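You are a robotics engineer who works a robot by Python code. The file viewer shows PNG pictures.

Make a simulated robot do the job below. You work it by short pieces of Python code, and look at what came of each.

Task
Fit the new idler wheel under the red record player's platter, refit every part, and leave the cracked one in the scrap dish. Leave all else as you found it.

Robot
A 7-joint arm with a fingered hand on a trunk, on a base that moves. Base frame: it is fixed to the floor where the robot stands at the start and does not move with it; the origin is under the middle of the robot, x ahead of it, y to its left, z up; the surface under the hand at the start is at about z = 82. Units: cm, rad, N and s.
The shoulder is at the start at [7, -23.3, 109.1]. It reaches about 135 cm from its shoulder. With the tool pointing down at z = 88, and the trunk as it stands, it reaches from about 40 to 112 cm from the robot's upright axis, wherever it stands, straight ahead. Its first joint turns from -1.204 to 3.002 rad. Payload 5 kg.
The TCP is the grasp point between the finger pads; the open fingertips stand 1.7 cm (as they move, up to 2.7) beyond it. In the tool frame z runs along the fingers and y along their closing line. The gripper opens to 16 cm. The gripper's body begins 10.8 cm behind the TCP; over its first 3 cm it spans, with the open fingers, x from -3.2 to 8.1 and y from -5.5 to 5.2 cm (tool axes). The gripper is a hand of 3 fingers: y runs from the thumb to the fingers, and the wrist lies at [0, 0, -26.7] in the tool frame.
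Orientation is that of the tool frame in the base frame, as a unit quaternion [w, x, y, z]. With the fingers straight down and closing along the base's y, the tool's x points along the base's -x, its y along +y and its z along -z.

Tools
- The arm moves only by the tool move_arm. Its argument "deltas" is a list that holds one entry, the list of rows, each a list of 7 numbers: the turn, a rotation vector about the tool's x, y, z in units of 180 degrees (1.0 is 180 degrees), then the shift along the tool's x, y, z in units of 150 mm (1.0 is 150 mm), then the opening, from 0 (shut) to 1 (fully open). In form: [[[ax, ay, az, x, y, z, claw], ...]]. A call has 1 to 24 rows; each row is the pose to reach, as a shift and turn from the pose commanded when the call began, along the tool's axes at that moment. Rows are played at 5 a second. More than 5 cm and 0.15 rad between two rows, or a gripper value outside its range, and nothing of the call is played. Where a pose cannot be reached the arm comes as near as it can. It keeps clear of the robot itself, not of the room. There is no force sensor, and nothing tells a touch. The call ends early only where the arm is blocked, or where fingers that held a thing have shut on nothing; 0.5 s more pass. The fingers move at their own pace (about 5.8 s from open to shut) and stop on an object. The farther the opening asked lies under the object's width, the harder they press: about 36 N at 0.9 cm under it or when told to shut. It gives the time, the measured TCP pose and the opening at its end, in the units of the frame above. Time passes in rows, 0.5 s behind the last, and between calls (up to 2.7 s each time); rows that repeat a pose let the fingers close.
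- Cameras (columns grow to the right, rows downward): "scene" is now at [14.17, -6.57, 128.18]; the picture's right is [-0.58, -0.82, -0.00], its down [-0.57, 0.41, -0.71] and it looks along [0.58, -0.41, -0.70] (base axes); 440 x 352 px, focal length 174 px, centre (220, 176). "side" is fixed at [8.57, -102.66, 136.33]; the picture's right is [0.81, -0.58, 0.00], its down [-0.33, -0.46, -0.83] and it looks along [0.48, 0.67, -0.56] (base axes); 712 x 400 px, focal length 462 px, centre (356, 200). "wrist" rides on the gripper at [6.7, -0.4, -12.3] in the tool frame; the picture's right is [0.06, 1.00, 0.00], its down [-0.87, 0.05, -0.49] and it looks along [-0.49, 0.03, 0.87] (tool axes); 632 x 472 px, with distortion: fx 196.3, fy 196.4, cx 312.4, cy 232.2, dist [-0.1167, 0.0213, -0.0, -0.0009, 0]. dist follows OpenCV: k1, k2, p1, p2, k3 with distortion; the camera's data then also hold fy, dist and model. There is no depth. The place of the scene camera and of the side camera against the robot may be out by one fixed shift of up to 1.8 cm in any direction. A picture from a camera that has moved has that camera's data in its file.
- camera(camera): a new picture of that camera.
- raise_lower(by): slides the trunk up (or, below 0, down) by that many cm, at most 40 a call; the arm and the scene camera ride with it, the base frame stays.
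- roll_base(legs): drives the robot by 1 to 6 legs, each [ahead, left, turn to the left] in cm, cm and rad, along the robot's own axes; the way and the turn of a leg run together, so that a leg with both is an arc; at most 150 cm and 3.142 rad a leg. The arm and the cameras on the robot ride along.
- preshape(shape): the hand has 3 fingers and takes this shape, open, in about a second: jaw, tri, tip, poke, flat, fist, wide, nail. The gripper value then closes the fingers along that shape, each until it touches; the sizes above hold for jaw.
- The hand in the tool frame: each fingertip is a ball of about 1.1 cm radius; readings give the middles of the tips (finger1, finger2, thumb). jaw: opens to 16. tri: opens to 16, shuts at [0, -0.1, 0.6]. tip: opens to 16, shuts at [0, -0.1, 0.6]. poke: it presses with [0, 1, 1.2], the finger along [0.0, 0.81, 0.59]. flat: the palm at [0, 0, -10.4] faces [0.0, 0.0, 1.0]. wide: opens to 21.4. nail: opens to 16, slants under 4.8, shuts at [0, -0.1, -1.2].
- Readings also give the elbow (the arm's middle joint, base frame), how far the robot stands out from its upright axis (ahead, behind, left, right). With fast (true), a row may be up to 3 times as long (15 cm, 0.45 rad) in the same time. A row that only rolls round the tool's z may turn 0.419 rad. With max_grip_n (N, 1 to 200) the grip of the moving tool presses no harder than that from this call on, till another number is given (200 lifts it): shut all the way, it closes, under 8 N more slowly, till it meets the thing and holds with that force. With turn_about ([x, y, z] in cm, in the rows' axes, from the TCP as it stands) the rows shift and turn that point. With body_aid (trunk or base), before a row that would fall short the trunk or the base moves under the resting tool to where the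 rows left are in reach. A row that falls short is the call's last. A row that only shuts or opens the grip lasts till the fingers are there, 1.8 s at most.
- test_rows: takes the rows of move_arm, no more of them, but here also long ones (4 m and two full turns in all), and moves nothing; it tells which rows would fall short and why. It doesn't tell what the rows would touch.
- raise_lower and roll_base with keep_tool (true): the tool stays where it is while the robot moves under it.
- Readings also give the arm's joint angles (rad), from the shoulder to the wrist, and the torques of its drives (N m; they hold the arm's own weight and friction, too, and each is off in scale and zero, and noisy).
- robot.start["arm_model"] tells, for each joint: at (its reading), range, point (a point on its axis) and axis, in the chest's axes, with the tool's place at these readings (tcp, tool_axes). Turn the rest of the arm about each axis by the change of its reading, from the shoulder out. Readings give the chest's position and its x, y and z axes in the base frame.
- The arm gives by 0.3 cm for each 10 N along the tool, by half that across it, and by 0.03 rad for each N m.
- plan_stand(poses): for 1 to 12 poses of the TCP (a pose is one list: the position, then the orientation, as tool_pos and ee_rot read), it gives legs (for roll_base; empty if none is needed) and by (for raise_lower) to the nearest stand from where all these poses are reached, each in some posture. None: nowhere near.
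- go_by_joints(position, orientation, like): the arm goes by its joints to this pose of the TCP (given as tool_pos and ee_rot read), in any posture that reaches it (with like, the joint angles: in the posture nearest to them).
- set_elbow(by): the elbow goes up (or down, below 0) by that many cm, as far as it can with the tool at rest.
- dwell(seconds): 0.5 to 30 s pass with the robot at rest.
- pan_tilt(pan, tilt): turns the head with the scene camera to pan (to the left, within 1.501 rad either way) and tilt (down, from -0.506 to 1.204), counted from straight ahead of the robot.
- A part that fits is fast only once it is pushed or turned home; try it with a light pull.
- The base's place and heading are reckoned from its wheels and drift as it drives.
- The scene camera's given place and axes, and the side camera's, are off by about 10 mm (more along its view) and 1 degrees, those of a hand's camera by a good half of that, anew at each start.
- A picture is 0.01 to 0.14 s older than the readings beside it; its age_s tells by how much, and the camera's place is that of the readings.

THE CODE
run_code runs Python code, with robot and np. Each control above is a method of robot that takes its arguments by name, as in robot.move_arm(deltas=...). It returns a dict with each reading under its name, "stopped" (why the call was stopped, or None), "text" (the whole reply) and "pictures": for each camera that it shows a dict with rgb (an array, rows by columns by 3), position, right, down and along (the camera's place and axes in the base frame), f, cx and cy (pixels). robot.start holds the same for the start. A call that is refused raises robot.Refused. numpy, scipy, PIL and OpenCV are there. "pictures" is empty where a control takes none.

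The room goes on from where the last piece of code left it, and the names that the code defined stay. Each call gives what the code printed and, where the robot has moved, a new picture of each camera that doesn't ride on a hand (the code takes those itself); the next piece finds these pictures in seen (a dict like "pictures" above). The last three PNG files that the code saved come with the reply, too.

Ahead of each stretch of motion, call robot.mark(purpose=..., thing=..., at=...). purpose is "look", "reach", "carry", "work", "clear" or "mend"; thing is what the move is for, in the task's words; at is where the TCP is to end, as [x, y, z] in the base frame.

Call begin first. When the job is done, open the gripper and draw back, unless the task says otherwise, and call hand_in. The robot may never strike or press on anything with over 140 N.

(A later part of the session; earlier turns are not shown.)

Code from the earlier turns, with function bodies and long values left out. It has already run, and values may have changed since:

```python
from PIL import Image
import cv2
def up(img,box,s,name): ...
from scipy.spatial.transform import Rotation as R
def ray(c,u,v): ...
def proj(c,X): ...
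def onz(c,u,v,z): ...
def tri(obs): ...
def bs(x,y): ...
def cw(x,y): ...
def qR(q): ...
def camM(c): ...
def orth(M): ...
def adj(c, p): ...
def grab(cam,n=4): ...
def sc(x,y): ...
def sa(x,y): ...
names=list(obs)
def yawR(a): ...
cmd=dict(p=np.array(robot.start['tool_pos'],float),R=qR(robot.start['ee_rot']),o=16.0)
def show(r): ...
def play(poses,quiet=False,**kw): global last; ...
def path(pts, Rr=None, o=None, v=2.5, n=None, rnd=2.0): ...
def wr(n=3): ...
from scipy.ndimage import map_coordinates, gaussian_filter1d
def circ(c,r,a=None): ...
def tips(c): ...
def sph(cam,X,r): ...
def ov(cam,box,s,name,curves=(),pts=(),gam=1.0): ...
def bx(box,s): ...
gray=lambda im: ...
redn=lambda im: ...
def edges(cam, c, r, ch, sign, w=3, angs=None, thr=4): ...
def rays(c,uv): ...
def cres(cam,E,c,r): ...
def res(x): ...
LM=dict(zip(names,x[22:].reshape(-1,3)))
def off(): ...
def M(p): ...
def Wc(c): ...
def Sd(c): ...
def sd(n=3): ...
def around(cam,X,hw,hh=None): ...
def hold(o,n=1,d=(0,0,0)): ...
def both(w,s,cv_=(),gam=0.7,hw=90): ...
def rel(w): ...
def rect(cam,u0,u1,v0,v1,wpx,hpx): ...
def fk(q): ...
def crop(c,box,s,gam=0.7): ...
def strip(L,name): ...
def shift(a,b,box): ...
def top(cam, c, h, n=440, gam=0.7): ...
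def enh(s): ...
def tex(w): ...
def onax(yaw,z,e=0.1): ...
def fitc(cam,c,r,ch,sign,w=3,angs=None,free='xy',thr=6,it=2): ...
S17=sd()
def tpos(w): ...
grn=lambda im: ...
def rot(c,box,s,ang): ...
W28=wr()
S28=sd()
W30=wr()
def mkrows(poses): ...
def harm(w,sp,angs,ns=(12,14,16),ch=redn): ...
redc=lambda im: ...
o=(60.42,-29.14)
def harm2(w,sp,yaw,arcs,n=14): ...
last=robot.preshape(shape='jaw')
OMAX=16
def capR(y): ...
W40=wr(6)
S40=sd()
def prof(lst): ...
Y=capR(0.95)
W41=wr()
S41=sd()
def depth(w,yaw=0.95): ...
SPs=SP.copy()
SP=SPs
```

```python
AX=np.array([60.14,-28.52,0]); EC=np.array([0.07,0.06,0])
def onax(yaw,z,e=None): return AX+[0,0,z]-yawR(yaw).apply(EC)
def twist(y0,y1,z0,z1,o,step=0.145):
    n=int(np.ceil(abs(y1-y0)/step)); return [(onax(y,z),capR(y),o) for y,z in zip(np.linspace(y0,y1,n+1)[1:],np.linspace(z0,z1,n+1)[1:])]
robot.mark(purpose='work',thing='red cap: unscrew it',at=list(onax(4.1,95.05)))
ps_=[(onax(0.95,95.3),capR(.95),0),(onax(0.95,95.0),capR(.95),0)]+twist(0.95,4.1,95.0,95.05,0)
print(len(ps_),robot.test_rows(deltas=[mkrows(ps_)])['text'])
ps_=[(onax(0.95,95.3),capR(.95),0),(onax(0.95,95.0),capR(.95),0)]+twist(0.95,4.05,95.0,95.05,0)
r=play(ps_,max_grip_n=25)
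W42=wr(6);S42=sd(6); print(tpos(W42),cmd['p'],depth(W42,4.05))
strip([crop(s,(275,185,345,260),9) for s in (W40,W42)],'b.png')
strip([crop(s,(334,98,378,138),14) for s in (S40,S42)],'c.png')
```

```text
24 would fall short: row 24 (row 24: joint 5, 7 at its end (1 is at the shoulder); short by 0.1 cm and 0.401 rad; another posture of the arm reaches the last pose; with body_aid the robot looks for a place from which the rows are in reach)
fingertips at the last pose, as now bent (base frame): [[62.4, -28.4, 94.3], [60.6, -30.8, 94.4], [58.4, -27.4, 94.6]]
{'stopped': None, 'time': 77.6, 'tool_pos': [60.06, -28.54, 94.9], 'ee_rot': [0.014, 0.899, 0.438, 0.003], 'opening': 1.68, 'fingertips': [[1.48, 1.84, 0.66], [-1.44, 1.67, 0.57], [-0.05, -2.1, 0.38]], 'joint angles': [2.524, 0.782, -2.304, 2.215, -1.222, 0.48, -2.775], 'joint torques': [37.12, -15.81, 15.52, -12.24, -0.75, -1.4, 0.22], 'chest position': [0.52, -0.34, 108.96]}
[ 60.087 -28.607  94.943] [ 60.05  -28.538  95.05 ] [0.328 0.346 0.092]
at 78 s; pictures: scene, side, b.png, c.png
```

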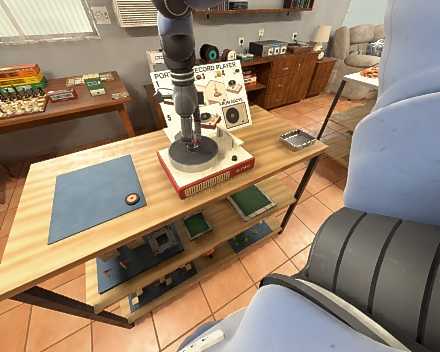

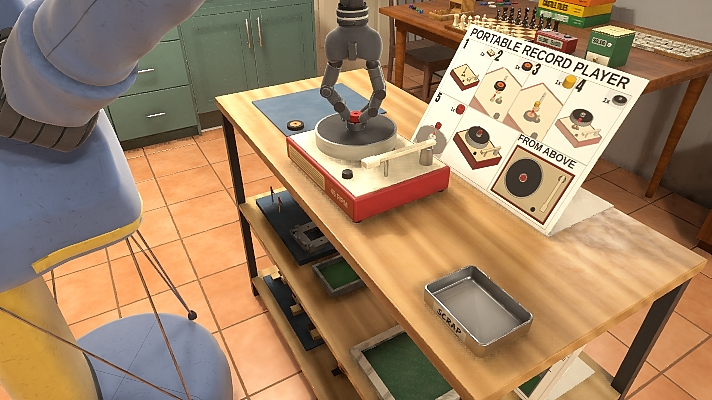

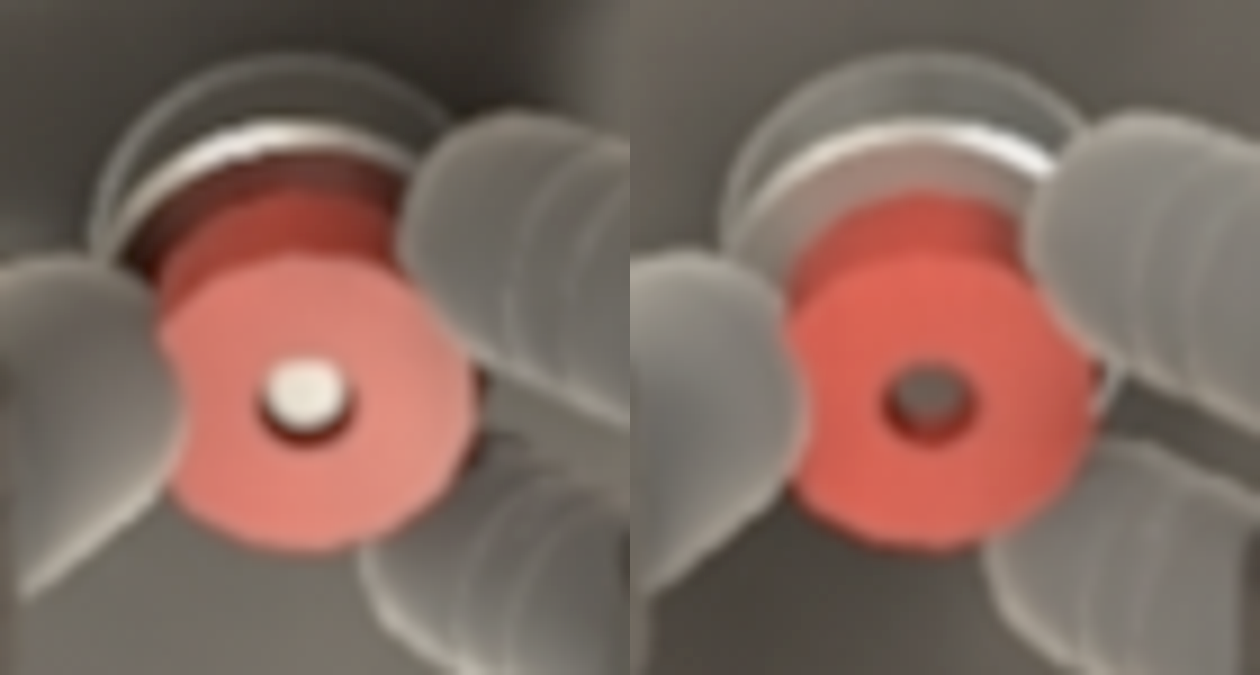

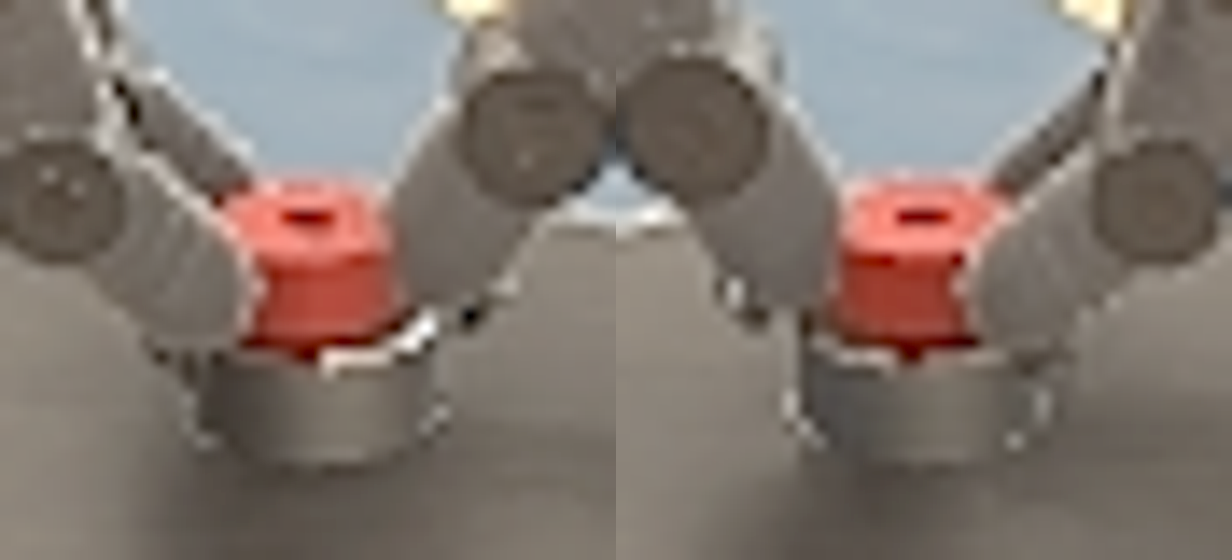

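```python
def mkrows(poses):
    rows=[];prev=np.zeros(3)
    for p,Rr,o in poses:
        rv=(cmd['R'].inv()*Rr).as_rotvec(); n=np.linalg.norm(rv)
        if n>1e-6:
            alt=rv-2*np.pi*rv/n
            if np.linalg.norm(alt-prev)<np.linalg.norm(rv-prev): rv=alt
        prev=rv
        sh=cmd['R'].inv().apply(np.array(p)-cmd['p'])/15
        rows.append([float(v) for v in list(rv/np.pi)+list(sh)+[np.clip(o/OMAX,0,1)]])
    return rows
def roll(p,y0,y1,o,n):
    t=np.arange(1,n+1)/n; e=0.6*t+0.4*(3*t*t-2*t**3)
    return [(np.array(p,float),yawR(y0+(y1-y0)*k),o) for k in e]
AX=np.array([60.14,-28.55,0])
robot.mark(purpose='reach',thing='red cap: wind back for the next stroke',at=[60.14,-28.55,94.85])
p=AX+[0,0,94.85]
r=play(hold(3.3,1)+[(p,yawR(4.05),3.3)]+roll(p,4.05,-1.55,3.3,17),max_grip_n=16)
W43=wr(); print(tpos(W43),cmd['p'],depth(W43,-1.55))
robot.mark(purpose='work',thing='red cap: unscrew it',at=[60.14,-28.55,95.05])
p2=p+[0,0,0.22]
r=play(hold(0,1)+[(p2,yawR(-1.55),0)]+roll(p2,-1.55,4.05,0,21),max_grip_n=20)
W44=wr(6);S44=sd(6); print(tpos(W44),cmd['p'],depth(W44,4.05))
strip([crop(s,(275,185,345,260),7) for s in (W42,W43,W44)],'b.png')
strip([crop(s,(334,98,378,138),14) for s in (S42,S44)],'c.png')
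```

```text
{'stopped': None, 'time': 82.8, 'tool_pos': [60.09, -28.56, 94.78], 'ee_rot': [0.001, 0.701, 0.713, 0.0], 'opening': 3.29, 'fingertips': [[1.47, 2.75, 0.71], [-1.52, 2.68, 0.79], [0.03, -2.93, 0.58]], 'joint angles': [2.414, 0.843, -2.15, 2.194, -1.34, 0.476, 2.798], 'joint torques': [36.03, -14.62, 16.53, -7.43, 0.49, -0.09, 0.28], 'chest position': [0.49, -0.47, 108.93]}
[ 60.259 -28.592  94.873] [ 60.14 -28.55  94.85] [0.363 0.369 0.089]
{'stopped': None, 'time': 88.7, 'tool_pos': [60.05, -28.35, 94.87], 'ee_rot': [0.002, 0.897, 0.442, 0.002], 'opening': 1.52, 'fingertips': [[1.52, 1.75, 0.72], [-1.45, 1.94, 0.75], [0.04, -2.03, 0.5]], 'joint angles': [2.538, 0.778, -2.325, 2.204, -1.197, 0.501, -2.789], 'joint torques': [36.14, -15.44, 14.1, -9.8, -1.39, -0.43, 0.2], 'chest position': [0.49, -0.42, 108.92]}
[ 59.83  -28.63   94.577] [ 60.14 -28.55  95.07] [0.484 1.237 0.478]
at 89 s; pictures: scene, side, b.png, c.png
```

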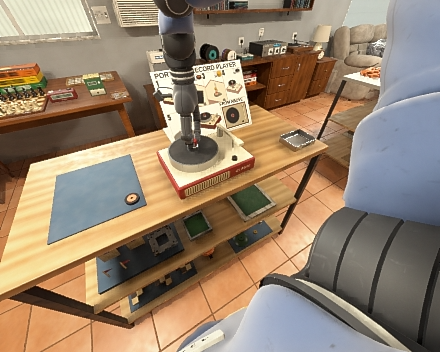

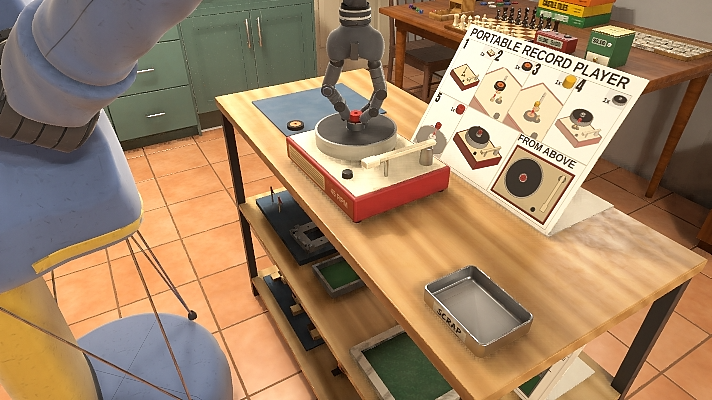

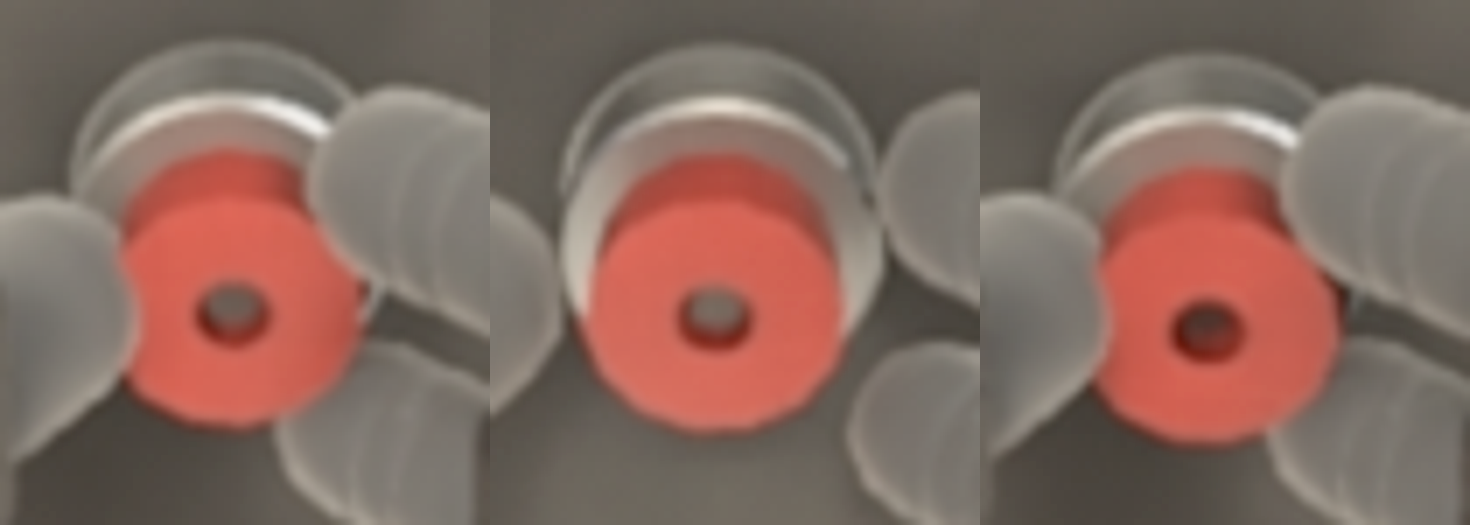

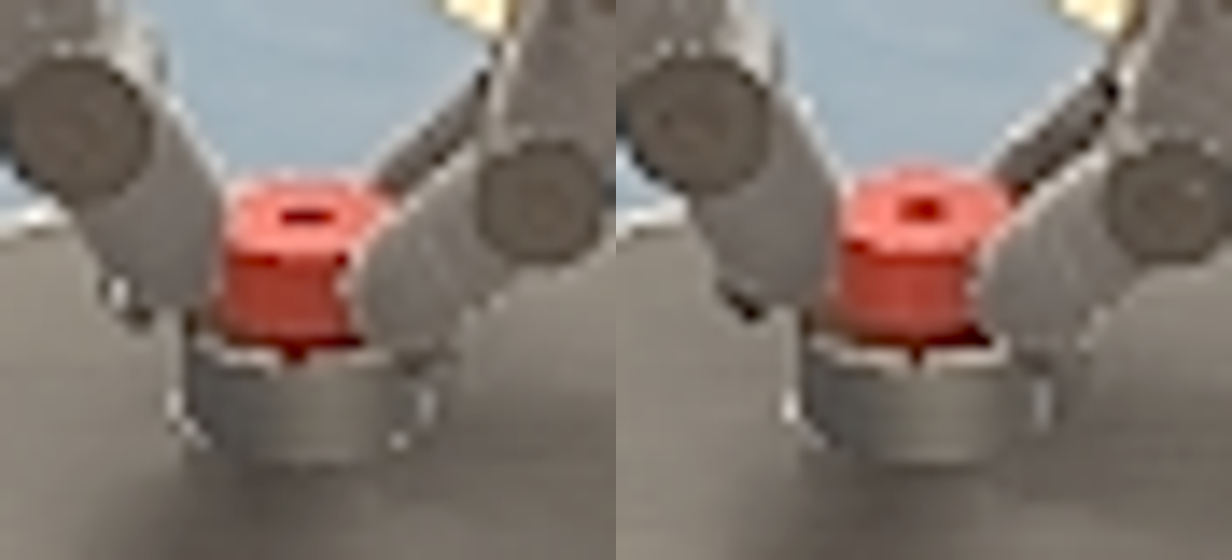

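```python
def tpos(w):
    c=fitc(Wc(w),(*SP,91.63),8.253,gray,1,w=5,thr=10,it=2)[0]
    c=fitc(Wc(w),c,8.253,gray,1,w=3,thr=10,free='xyz')[0]
    return w['position']-qR(w['rd']['ee_rot']).apply([6.73,-0.38,-12.26])-(c-[*SP,91.63])
print(tpos(W44))
def capz(s):
    I=redn(s['rgb'])[100:126,351:362].mean(1); k=np.argmax(I>55)
    return 100+k-1+(55-I[k-1])/(I[k]-I[k-1])
print([round(capz(s),2) for s in (S17,S28,S40,S42,S44)])
AX=np.array([60.14,-28.52,0]); turned=740
def unscrew(z0,pull=0.27):
    global turned
    p=AX+[0,0,z0]
    robot.mark(purpose='reach',thing='red cap: wind back for the next stroke',at=list(p))
    r=play(hold(3.3,1)+[(p,yawR(4.05),3.3)]+roll(p,4.05,-1.55,3.3,17),quiet=True,max_grip_n=16)
    p2=p+[0,0,pull]
    robot.mark(purpose='work',thing='red cap: unscrew it',at=list(p2))
    r=play(hold(0,1)+[(p2,yawR(-1.55),0)]+roll(p2,-1.55,4.05,0,19),max_grip_n=20)
    turned+=320
    w=wr(4);s=sd(6); print(turned,tpos(w),cmd['p'],capz(s))
    return w,s
W45,S45=unscrew(94.95)
strip([crop(s,(275,185,345,260),7) for s in (W42,W44,W45)],'b.png')
strip([crop(s,(334,98,378,138),14) for s in (S44,S45)],'c.png')
```

```text
[ 60.233 -28.49   94.959]
[np.float64(110.91), np.float64(111.03), np.float64(110.74), np.float64(110.54), np.float64(109.91)]
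{'stopped': None, 'time': 99.7, 'tool_pos': [60.15, -28.53, 95.08], 'ee_rot': [0.002, 0.897, 0.442, -0.001], 'opening': 1.79, 'fingertips': [[1.57, 1.47, 0.49], [-1.43, 1.46, 0.63], [0.0, -2.18, 0.42]], 'joint angles': [2.529, 0.782, -2.314, 2.199, -1.211, 0.506, -2.794], 'joint torques': [36.03, -16.4, 15.61, -10.2, -0.33, -1.03, 0.12], 'chest position': [0.3, -0.44, 108.98]}
1060 [ 60.263 -28.611  95.116] [ 60.14 -28.52  95.22] 109.62062615101289
at 100 s; pictures: scene, side, b.png, c.png
```

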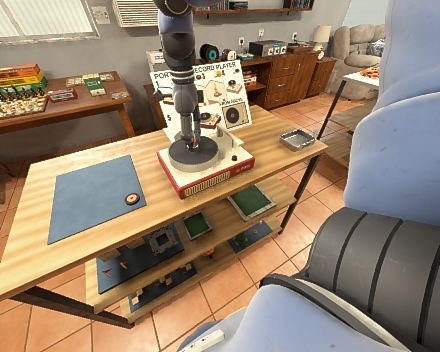

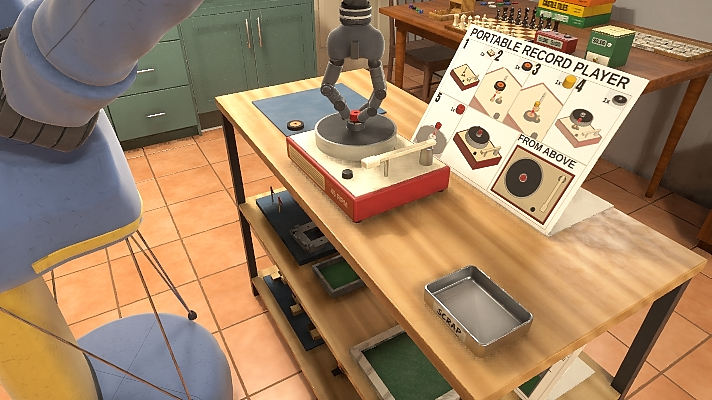

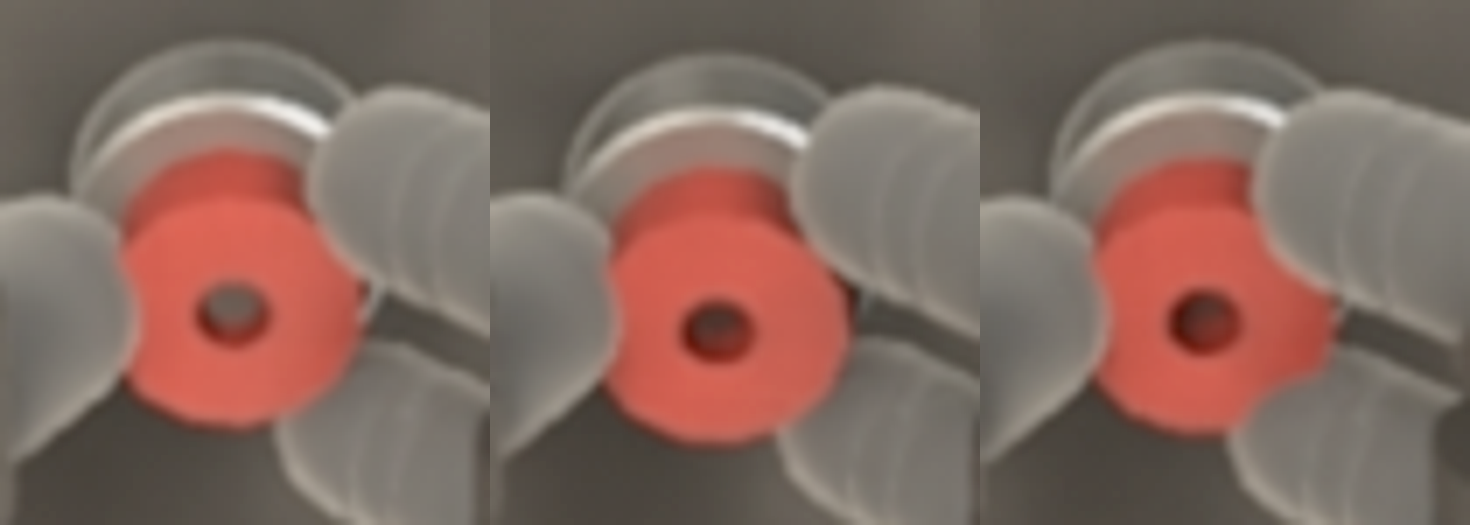

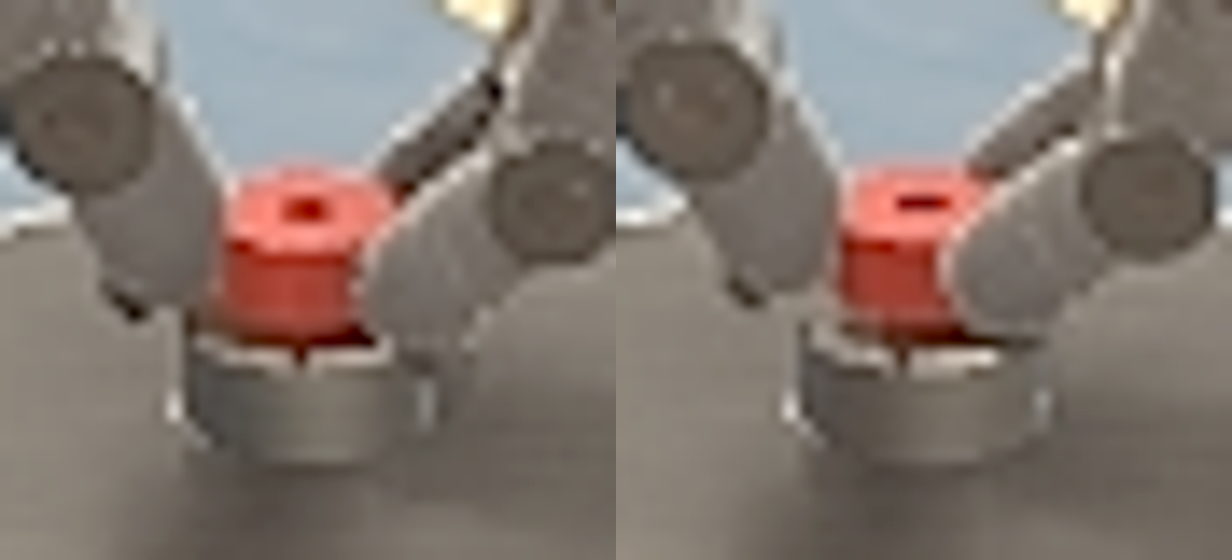

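```python
W46,S46=unscrew(94.98,0.33)
strip([crop(s,(275,185,345,260),7) for s in (W44,W45,W46)],'b.png')
strip([crop(s,(334,98,378,138),14) for s in (S45,S46)],'c.png')
```

```text
{'stopped': None, 'time': 110.6, 'tool_pos': [59.97, -28.49, 95.26], 'ee_rot': [0.0, 0.897, 0.441, 0.001], 'opening': 1.61, 'fingertips': [[1.47, 1.47, 0.55], [-1.59, 1.52, 0.48], [0.0, -2.06, 0.37]], 'joint angles': [2.545, 0.778, -2.334, 2.201, -1.194, 0.511, -2.796], 'joint torques': [34.99, -15.64, 15.14, -9.02, 0.19, -0.73, 0.3], 'chest position': [0.29, -0.41, 109.06]}
1380 [ 60.197 -28.609  95.393] [ 60.14 -28.52  95.31] 107.7864077669903
at 111 s; pictures: scene, side, b.png, c.png
```

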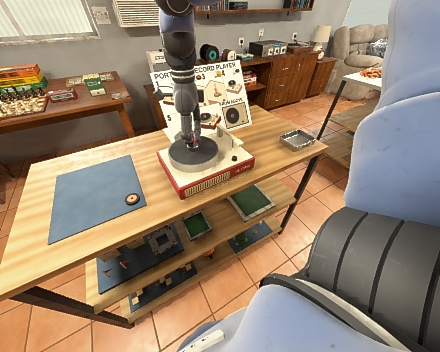

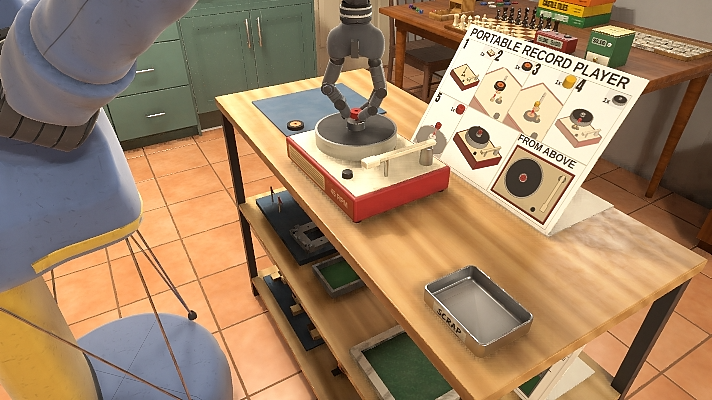

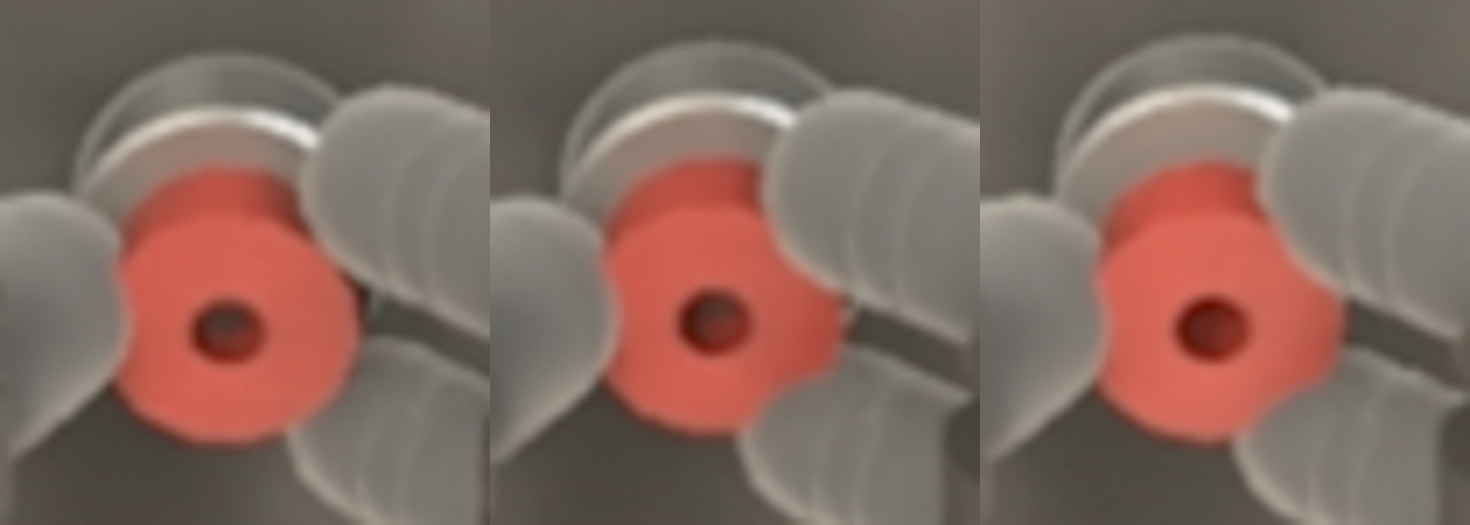

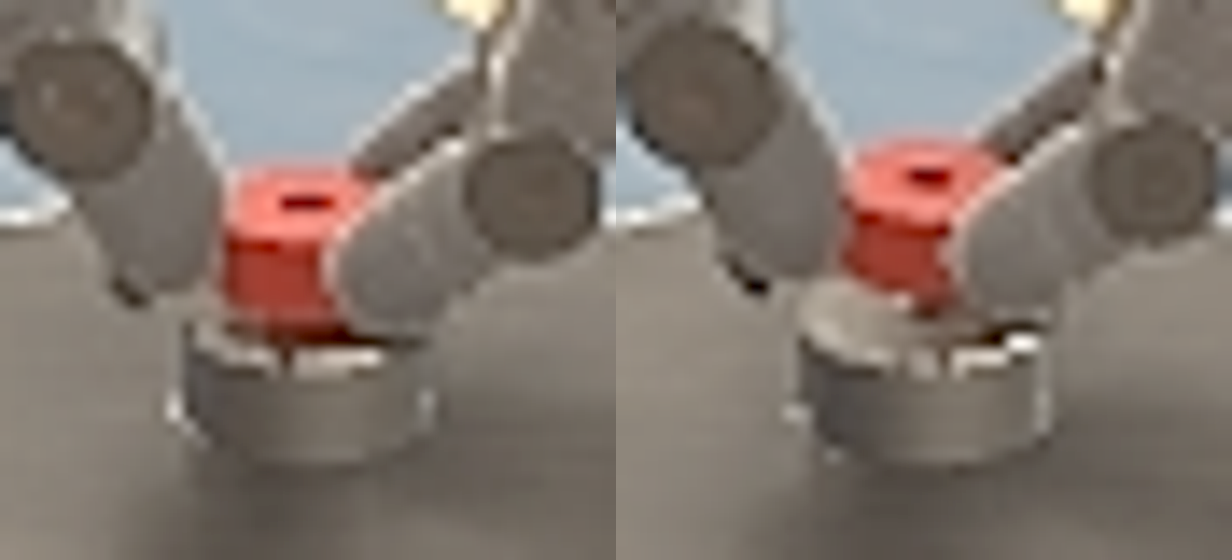

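```python
robot.mark(purpose='carry',thing='red cap (spindle nut), to the mat',at=[60.5,12.5,84.3])
r=play([(cmd['p']+[0,0,dz],cmd['R'],0) for dz in (0.3,0.7,1.3,2.2)],max_grip_n=10)
W47=wr();S47=sd()
print(capz(S47))
if r['opening']>1.3 and not r['stopped']:
    r=play(path([(60.3,-15,98),(60.5,10,94),(60.5,12.5,86.0)],yawR(1.3),0,n=24,rnd=6))
W48=wr();S48=sd()
strip([crop(s,(275,185,345,260),7) for s in (W46,W47,W48)],'b.png')
strip([crop(S47,(334,88,378,138),12),crop(S48,around(Sd(S48),last['tool_pos'],25),12)],'c.png')
ov(Wc(W48),(0,0,632,472),2,'a.png',pts=[proj(Wc(W48),np.array([LM[k] for k in names[:5]]))])
```

```text
{'stopped': None, 'time': 111.8, 'tool_pos': [59.96, -28.58, 97.44], 'ee_rot': [-0.001, 0.898, 0.44, 0.002], 'opening': 1.56, 'fingertips': [[1.52, 1.68, 0.65], [-1.45, 1.64, 0.65], [0.0, -2.06, 0.37]], 'joint angles': [2.569, 0.778, -2.32, 2.187, -1.218, 0.546, -2.806], 'joint torques': [33.56, -17.22, 14.51, -9.76, 0.4, -0.1, 0.22], 'chest position': [0.28, -0.43, 109.06]}
99.50346191889219
{'stopped': None, 'time': 117.1, 'tool_pos': [60.46, 12.38, 86.06], 'ee_rot': [0.0, -0.606, 0.795, 0.001], 'opening': 1.56, 'fingertips': [[1.52, 1.68, 0.65], [-1.45, 1.64, 0.65], [0.0, -2.06, 0.37]], 'joint angles': [2.093, 0.152, -1.887, 1.963, -1.161, 0.386, 0.508], 'joint torques': [48.62, 4.41, 16.46, -6.69, 0.4, -0.3, 0.25], 'chest position': [0.5, -0.22, 108.96]}
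at 117 s; pictures: scene, side, b.png, c.png, a.png
```

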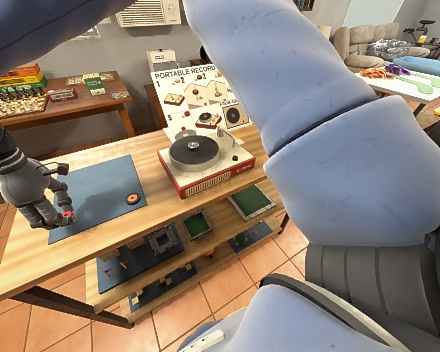

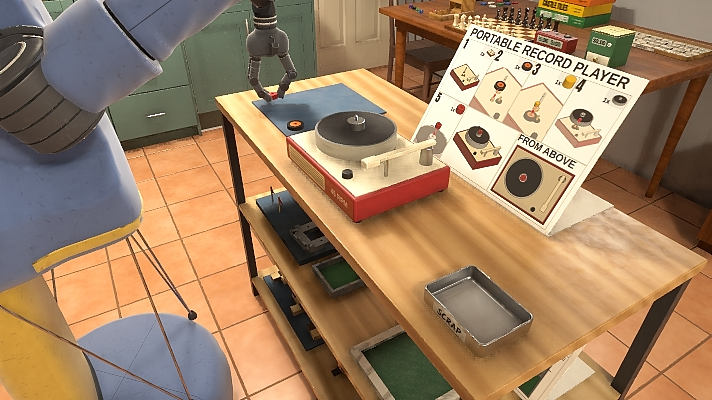

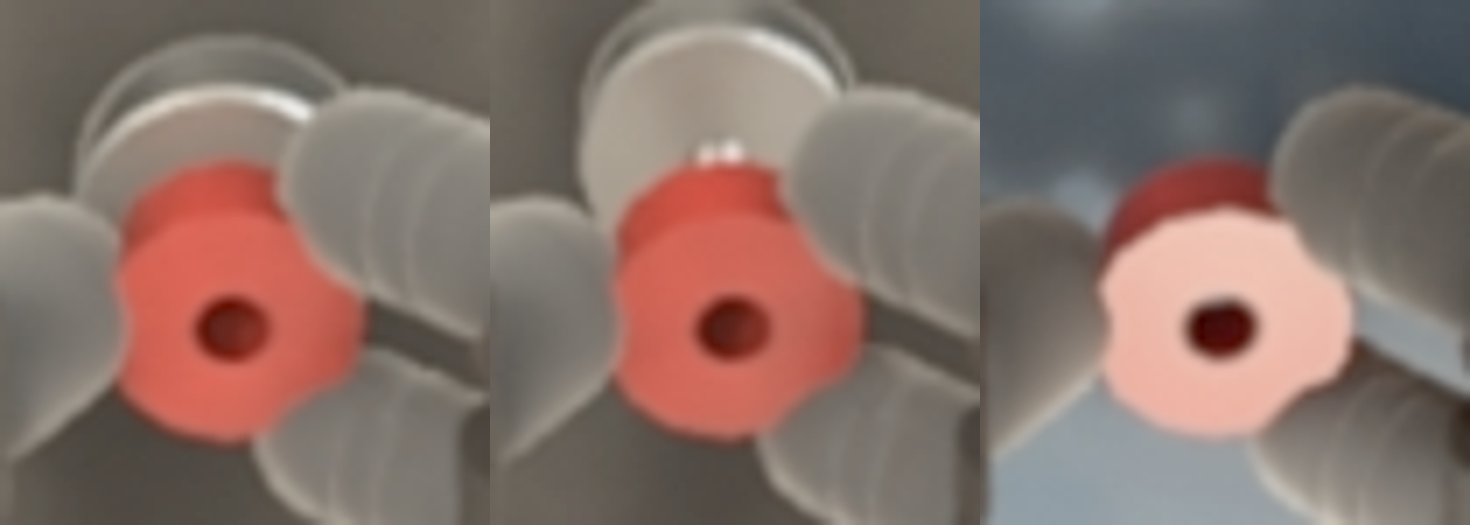

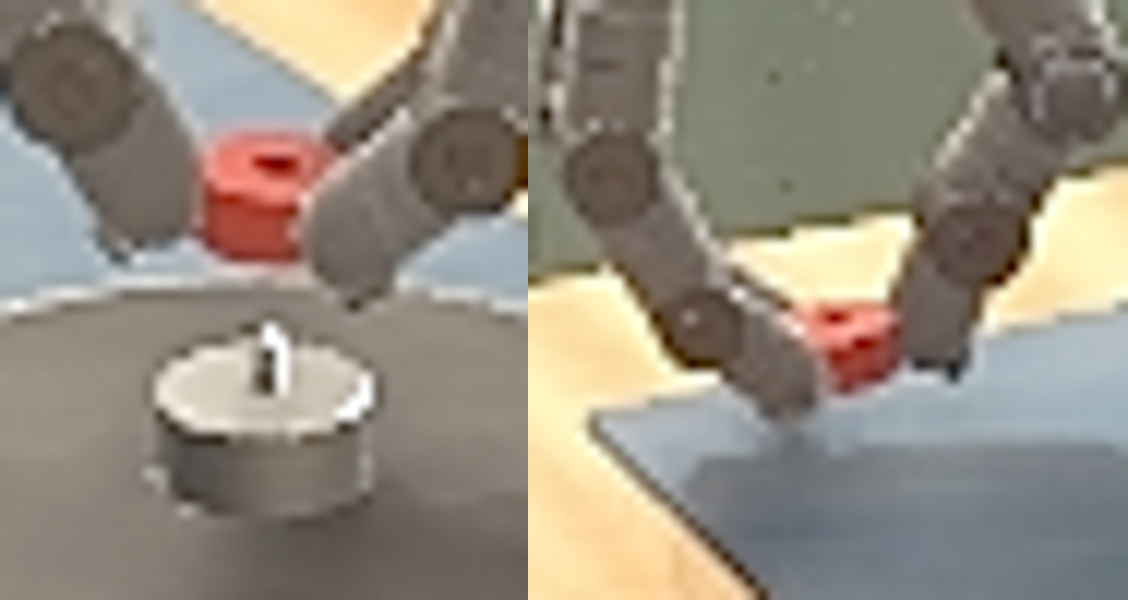

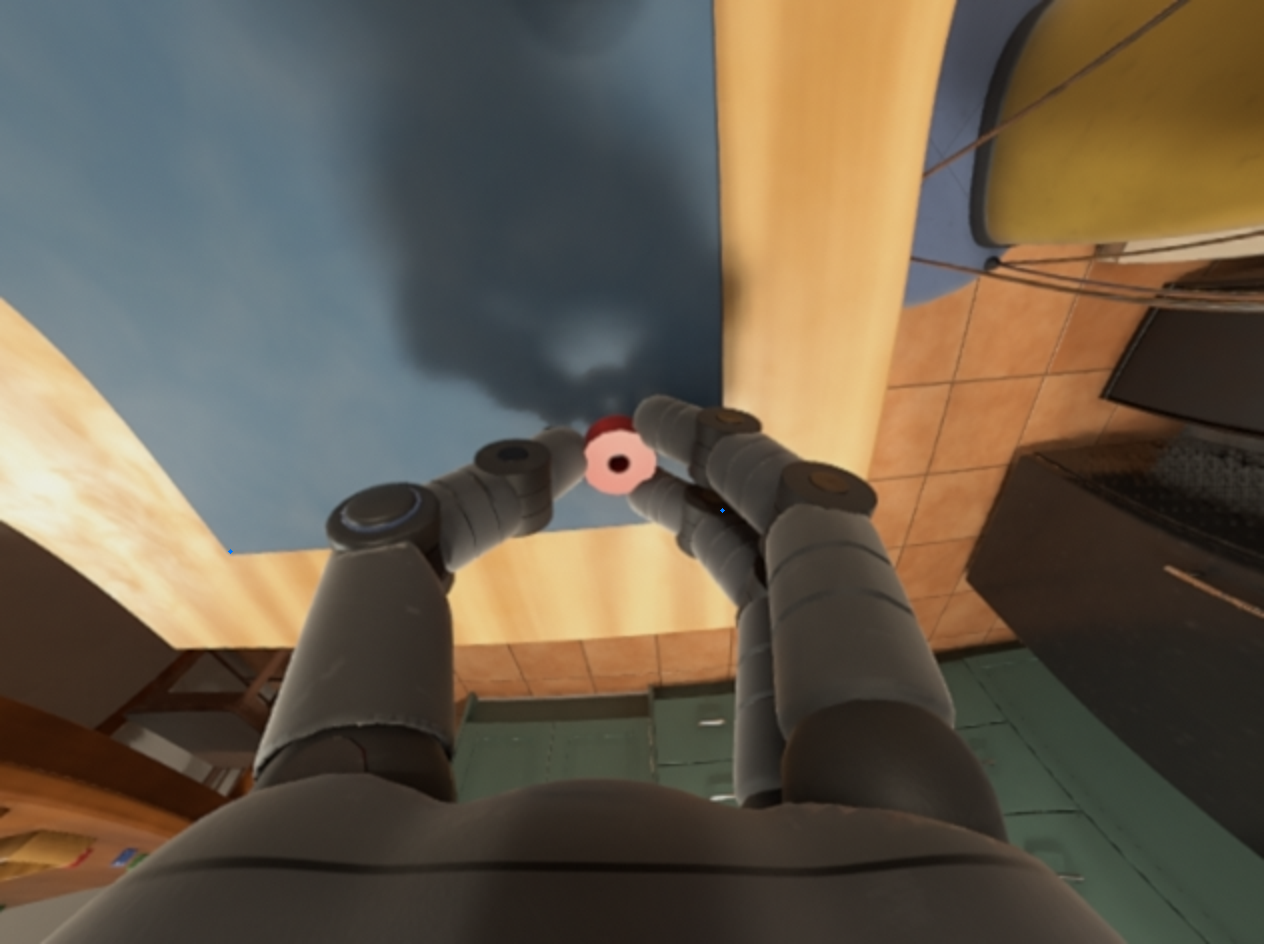

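```python
r=play(path([(60.5,12.5,84.2)],None,0,n=4))
W49=wr();S49=sd()
robot.mark(purpose='clear',thing='red cap (spindle nut)',at=[60.5,12.5,88])
r=play(hold(3.4,1))
W50=wr();S50=sd()
bx_=around(Sd(S49),last['tool_pos'],25)
strip([crop(s,(275,185,345,260),7) for s in (W48,W49,W50)],'b.png')
strip([crop(s,bx_,12) for s in (S49,S50)],'c.png')
```

```text
{'stopped': None, 'time': 118.0, 'tool_pos': [60.38, 12.59, 84.43], 'ee_rot': [-0.001, -0.607, 0.795, 0.001], 'opening': 1.62, 'fingertips': [[1.51, 1.58, 0.69], [-1.45, 1.64, 0.65], [0.0, -2.06, 0.37]], 'joint angles': [2.072, 0.147, -1.895, 1.967, -1.155, 0.361, 0.51], 'joint torques': [42.35, 3.39, 11.3, -5.05, 0.31, -0.67, 0.17], 'chest position': [0.54, -0.23, 109.05]}
{'stopped': None, 'time': 119.9, 'tool_pos': [60.52, 12.5, 84.31], 'ee_rot': [-0.001, -0.607, 0.795, 0.001], 'opening': 3.21, 'fingertips': [[1.46, 2.37, 0.45], [-1.59, 2.29, 0.55], [0.09, -2.55, 0.29]], 'joint angles': [2.07, 0.148, -1.895, 1.965, -1.154, 0.361, 0.51], 'joint torques': [44.25, 2.94, 12.69, -4.58, 0.39, -0.04, 0.3], 'chest position': [0.56, -0.23, 109.03]}
at 120 s; pictures: scene, side, b.png, c.png
```

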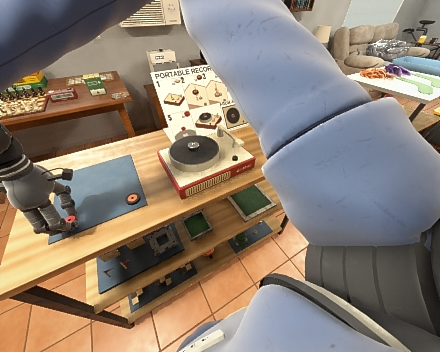

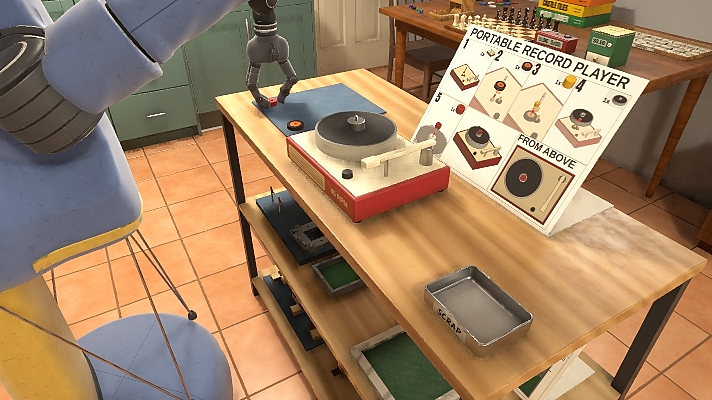

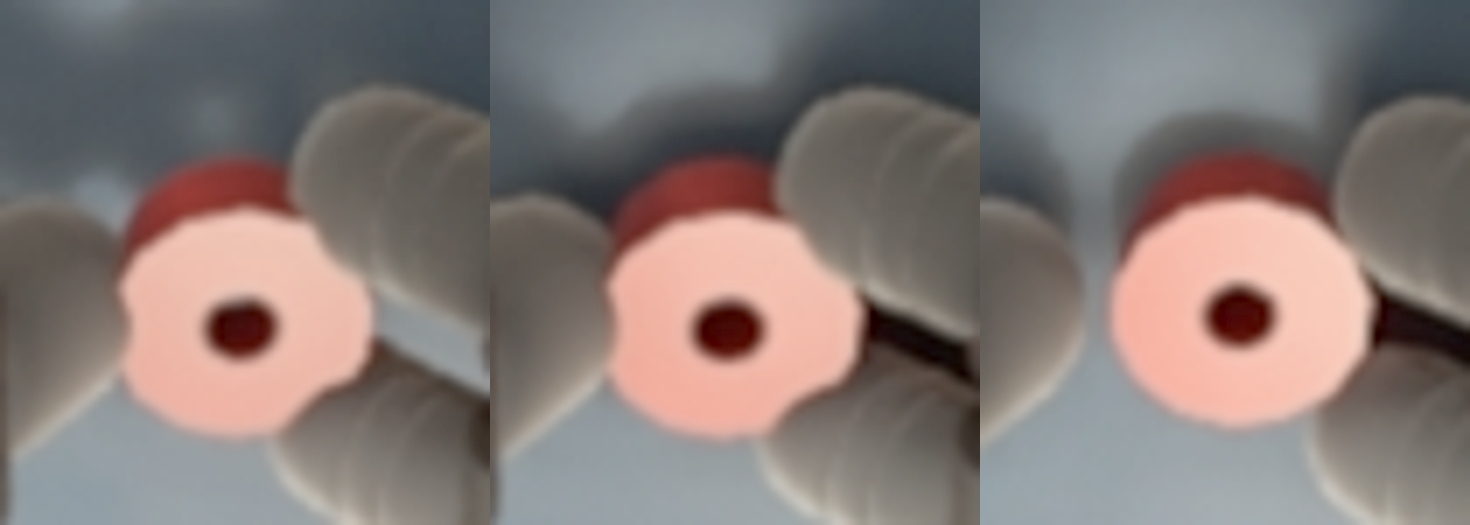

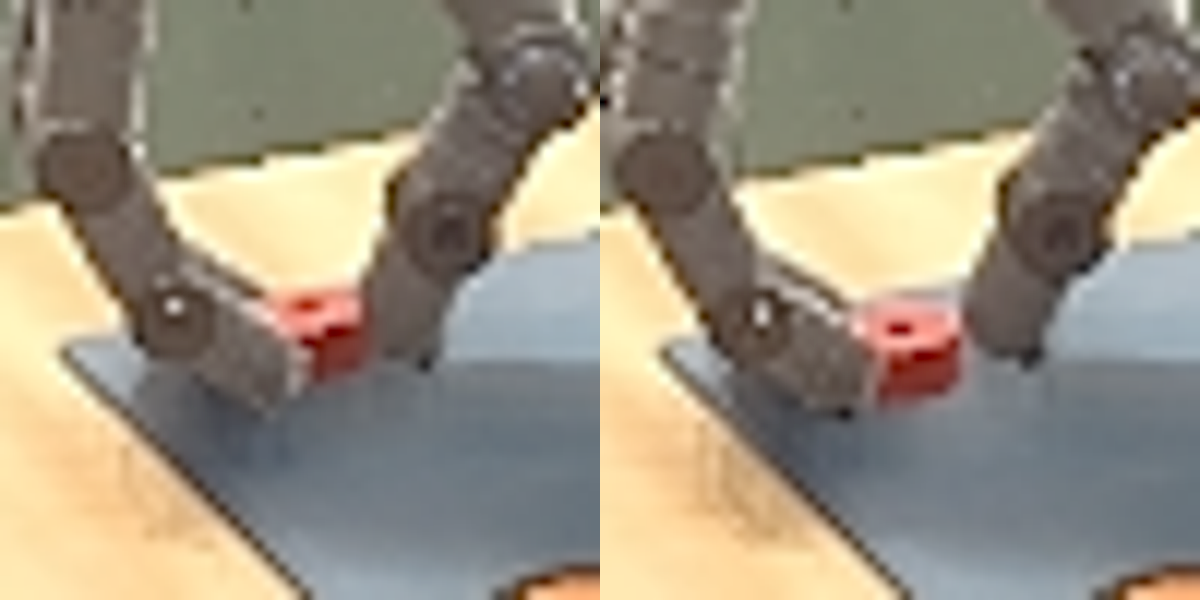

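```python
a=Wc(W50); NUT=fitc(a,onz(a,275+(1240-980)/7-.5,185+317/7-.5,83.85),1.38,gray,-1,free='xyz');print(NUT)
Y=yawR(0.95)
robot.mark(purpose='reach',thing='platter, by its rim',at=[60.15,-28.52,90.65])
r=play([(cmd['p']+[0,0,0.5],cmd['R'],4.0)]+path([(60.5,12.5,90),(60.3,-10,98.5),(60.15,-28.52,97.0)],Y,16,n=19,rnd=5)[1:])
last=robot.preshape(shape='wide'); OMAX=21.4; cmd['o']=21.4
W51=wr(6);S51=sd(6)
r=play(path([(60.15,-28.52,90.65)],Y,19.0,n=5))
W52=wr(6); print(tpos(W52),cmd['p'])
r=play(hold(0,1),max_grip_n=16)
r=play(hold(0,1),max_grip_n=28)
W53=wr(6);S53=sd(6); print(tpos(W53),cmd['p'])
robot.mark(purpose='carry',thing='platter, off the spindle to the mat',at=[74,5,85])
r=play([(cmd['p']+[0,0,dz],Y,0) for dz in (0.2,0.5,0.9,1.4)])
W54=wr();S54=sd(); print(tpos(W54),cmd['p'])
strip([crop(s,(295,85,425,175),5) for s in (S53,S54)],'c.png')
strip([crop(s,(265,200,355,300),7) for s in (W53,W54)],'b.png')
```

```text
(array([60.17 , 12.693, 84.131]), 1.38, 60, 0.10538705387785954)
{'stopped': None, 'time': 124.3, 'tool_pos': [60.18, -28.39, 96.93], 'ee_rot': [0.001, -0.458, 0.889, 0.0], 'opening': 15.99, 'fingertips': [[1.49, 9.12, 0.55], [-1.49, 9.13, 0.61], [-0.02, -9.17, 0.48]], 'joint angles': [2.477, 0.819, -2.196, 2.182, -1.316, 0.518, 0.286], 'joint torques': [34.69, -16.94, 15.88, -9.61, 0.17, -0.09, 0.09], 'chest position': [0.41, -0.53, 109.06]}
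{'stopped': None, 'time': 126.8, 'tool_pos': [60.17, -28.49, 90.57], 'ee_rot': [0.001, -0.458, 0.889, -0.002], 'opening': 19.37, 'fingertips': [[1.41, 10.34, -0.29], [-1.55, 10.32, -0.18], [0.02, -10.51, -0.41]], 'joint angles': [2.396, 0.829, -2.231, 2.218, -1.253, 0.408, 0.321], 'joint torques': [36.01, -14.93, 15.83, -7.75, 0.18, -0.31, 0.21], 'chest position': [0.42, -0.54, 109.1]}
[ 60.203 -28.475  90.642] [ 60.15 -28.52  90.65]
{'stopped': None, 'time': 128.2, 'tool_pos': [60.22, -28.5, 90.68], 'ee_rot': [0.001, -0.458, 0.889, -0.002], 'opening': 17.37, 'fingertips': [[1.41, 9.6, 0.3], [-1.53, 9.74, 0.3], [-0.01, -9.79, 0.18]], 'joint angles': [2.398, 0.829, -2.231, 2.218, -1.253, 0.408, 0.323], 'joint torques': [36.05, -15.56, 14.18, -6.69, -0.11, -0.69, 0.3], 'chest position': [0.39, -0.52, 109.11]}
{'stopped': None, 'time': 128.9, 'tool_pos': [60.24, -28.51, 90.72], 'ee_rot': [0.001, -0.458, 0.889, -0.002], 'opening': 17.15, 'fingertips': [[1.41, 9.6, 0.3], [-1.59, 9.57, 0.34], [-0.01, -9.73, 0.16]], 'joint angles': [2.398, 0.829, -2.231, 2.218, -1.253, 0.408, 0.323], 'joint torques': [34.8, -15.1, 12.97, -5.43, -0.03, -0.06, 0.14], 'chest position': [0.39, -0.51, 109.11]}
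[ 60.19  -28.404  90.777] [ 60.15 -28.52  90.65]
{'stopped': None, 'time': 129.9, 'tool_pos': [60.19, -28.53, 91.92], 'ee_rot': [0.001, -0.458, 0.889, -0.002], 'opening': 16.95, 'fingertips': [[1.41, 9.6, 0.3], [-1.59, 9.57, 0.34], [-0.04, -9.59, 0.21]], 'joint angles': [2.412, 0.829, -2.22, 2.213, -1.267, 0.429, 0.316], 'joint torques': [39.65, -15.02, 17.01, -7.71, -0.48, -0.39, 0.13], 'chest position': [0.45, -0.53, 109.1]}
[ 60.255 -28.454  90.856] [ 60.15 -28.52  92.05]
at 130 s; pictures: scene, side, c.png, b.png
```

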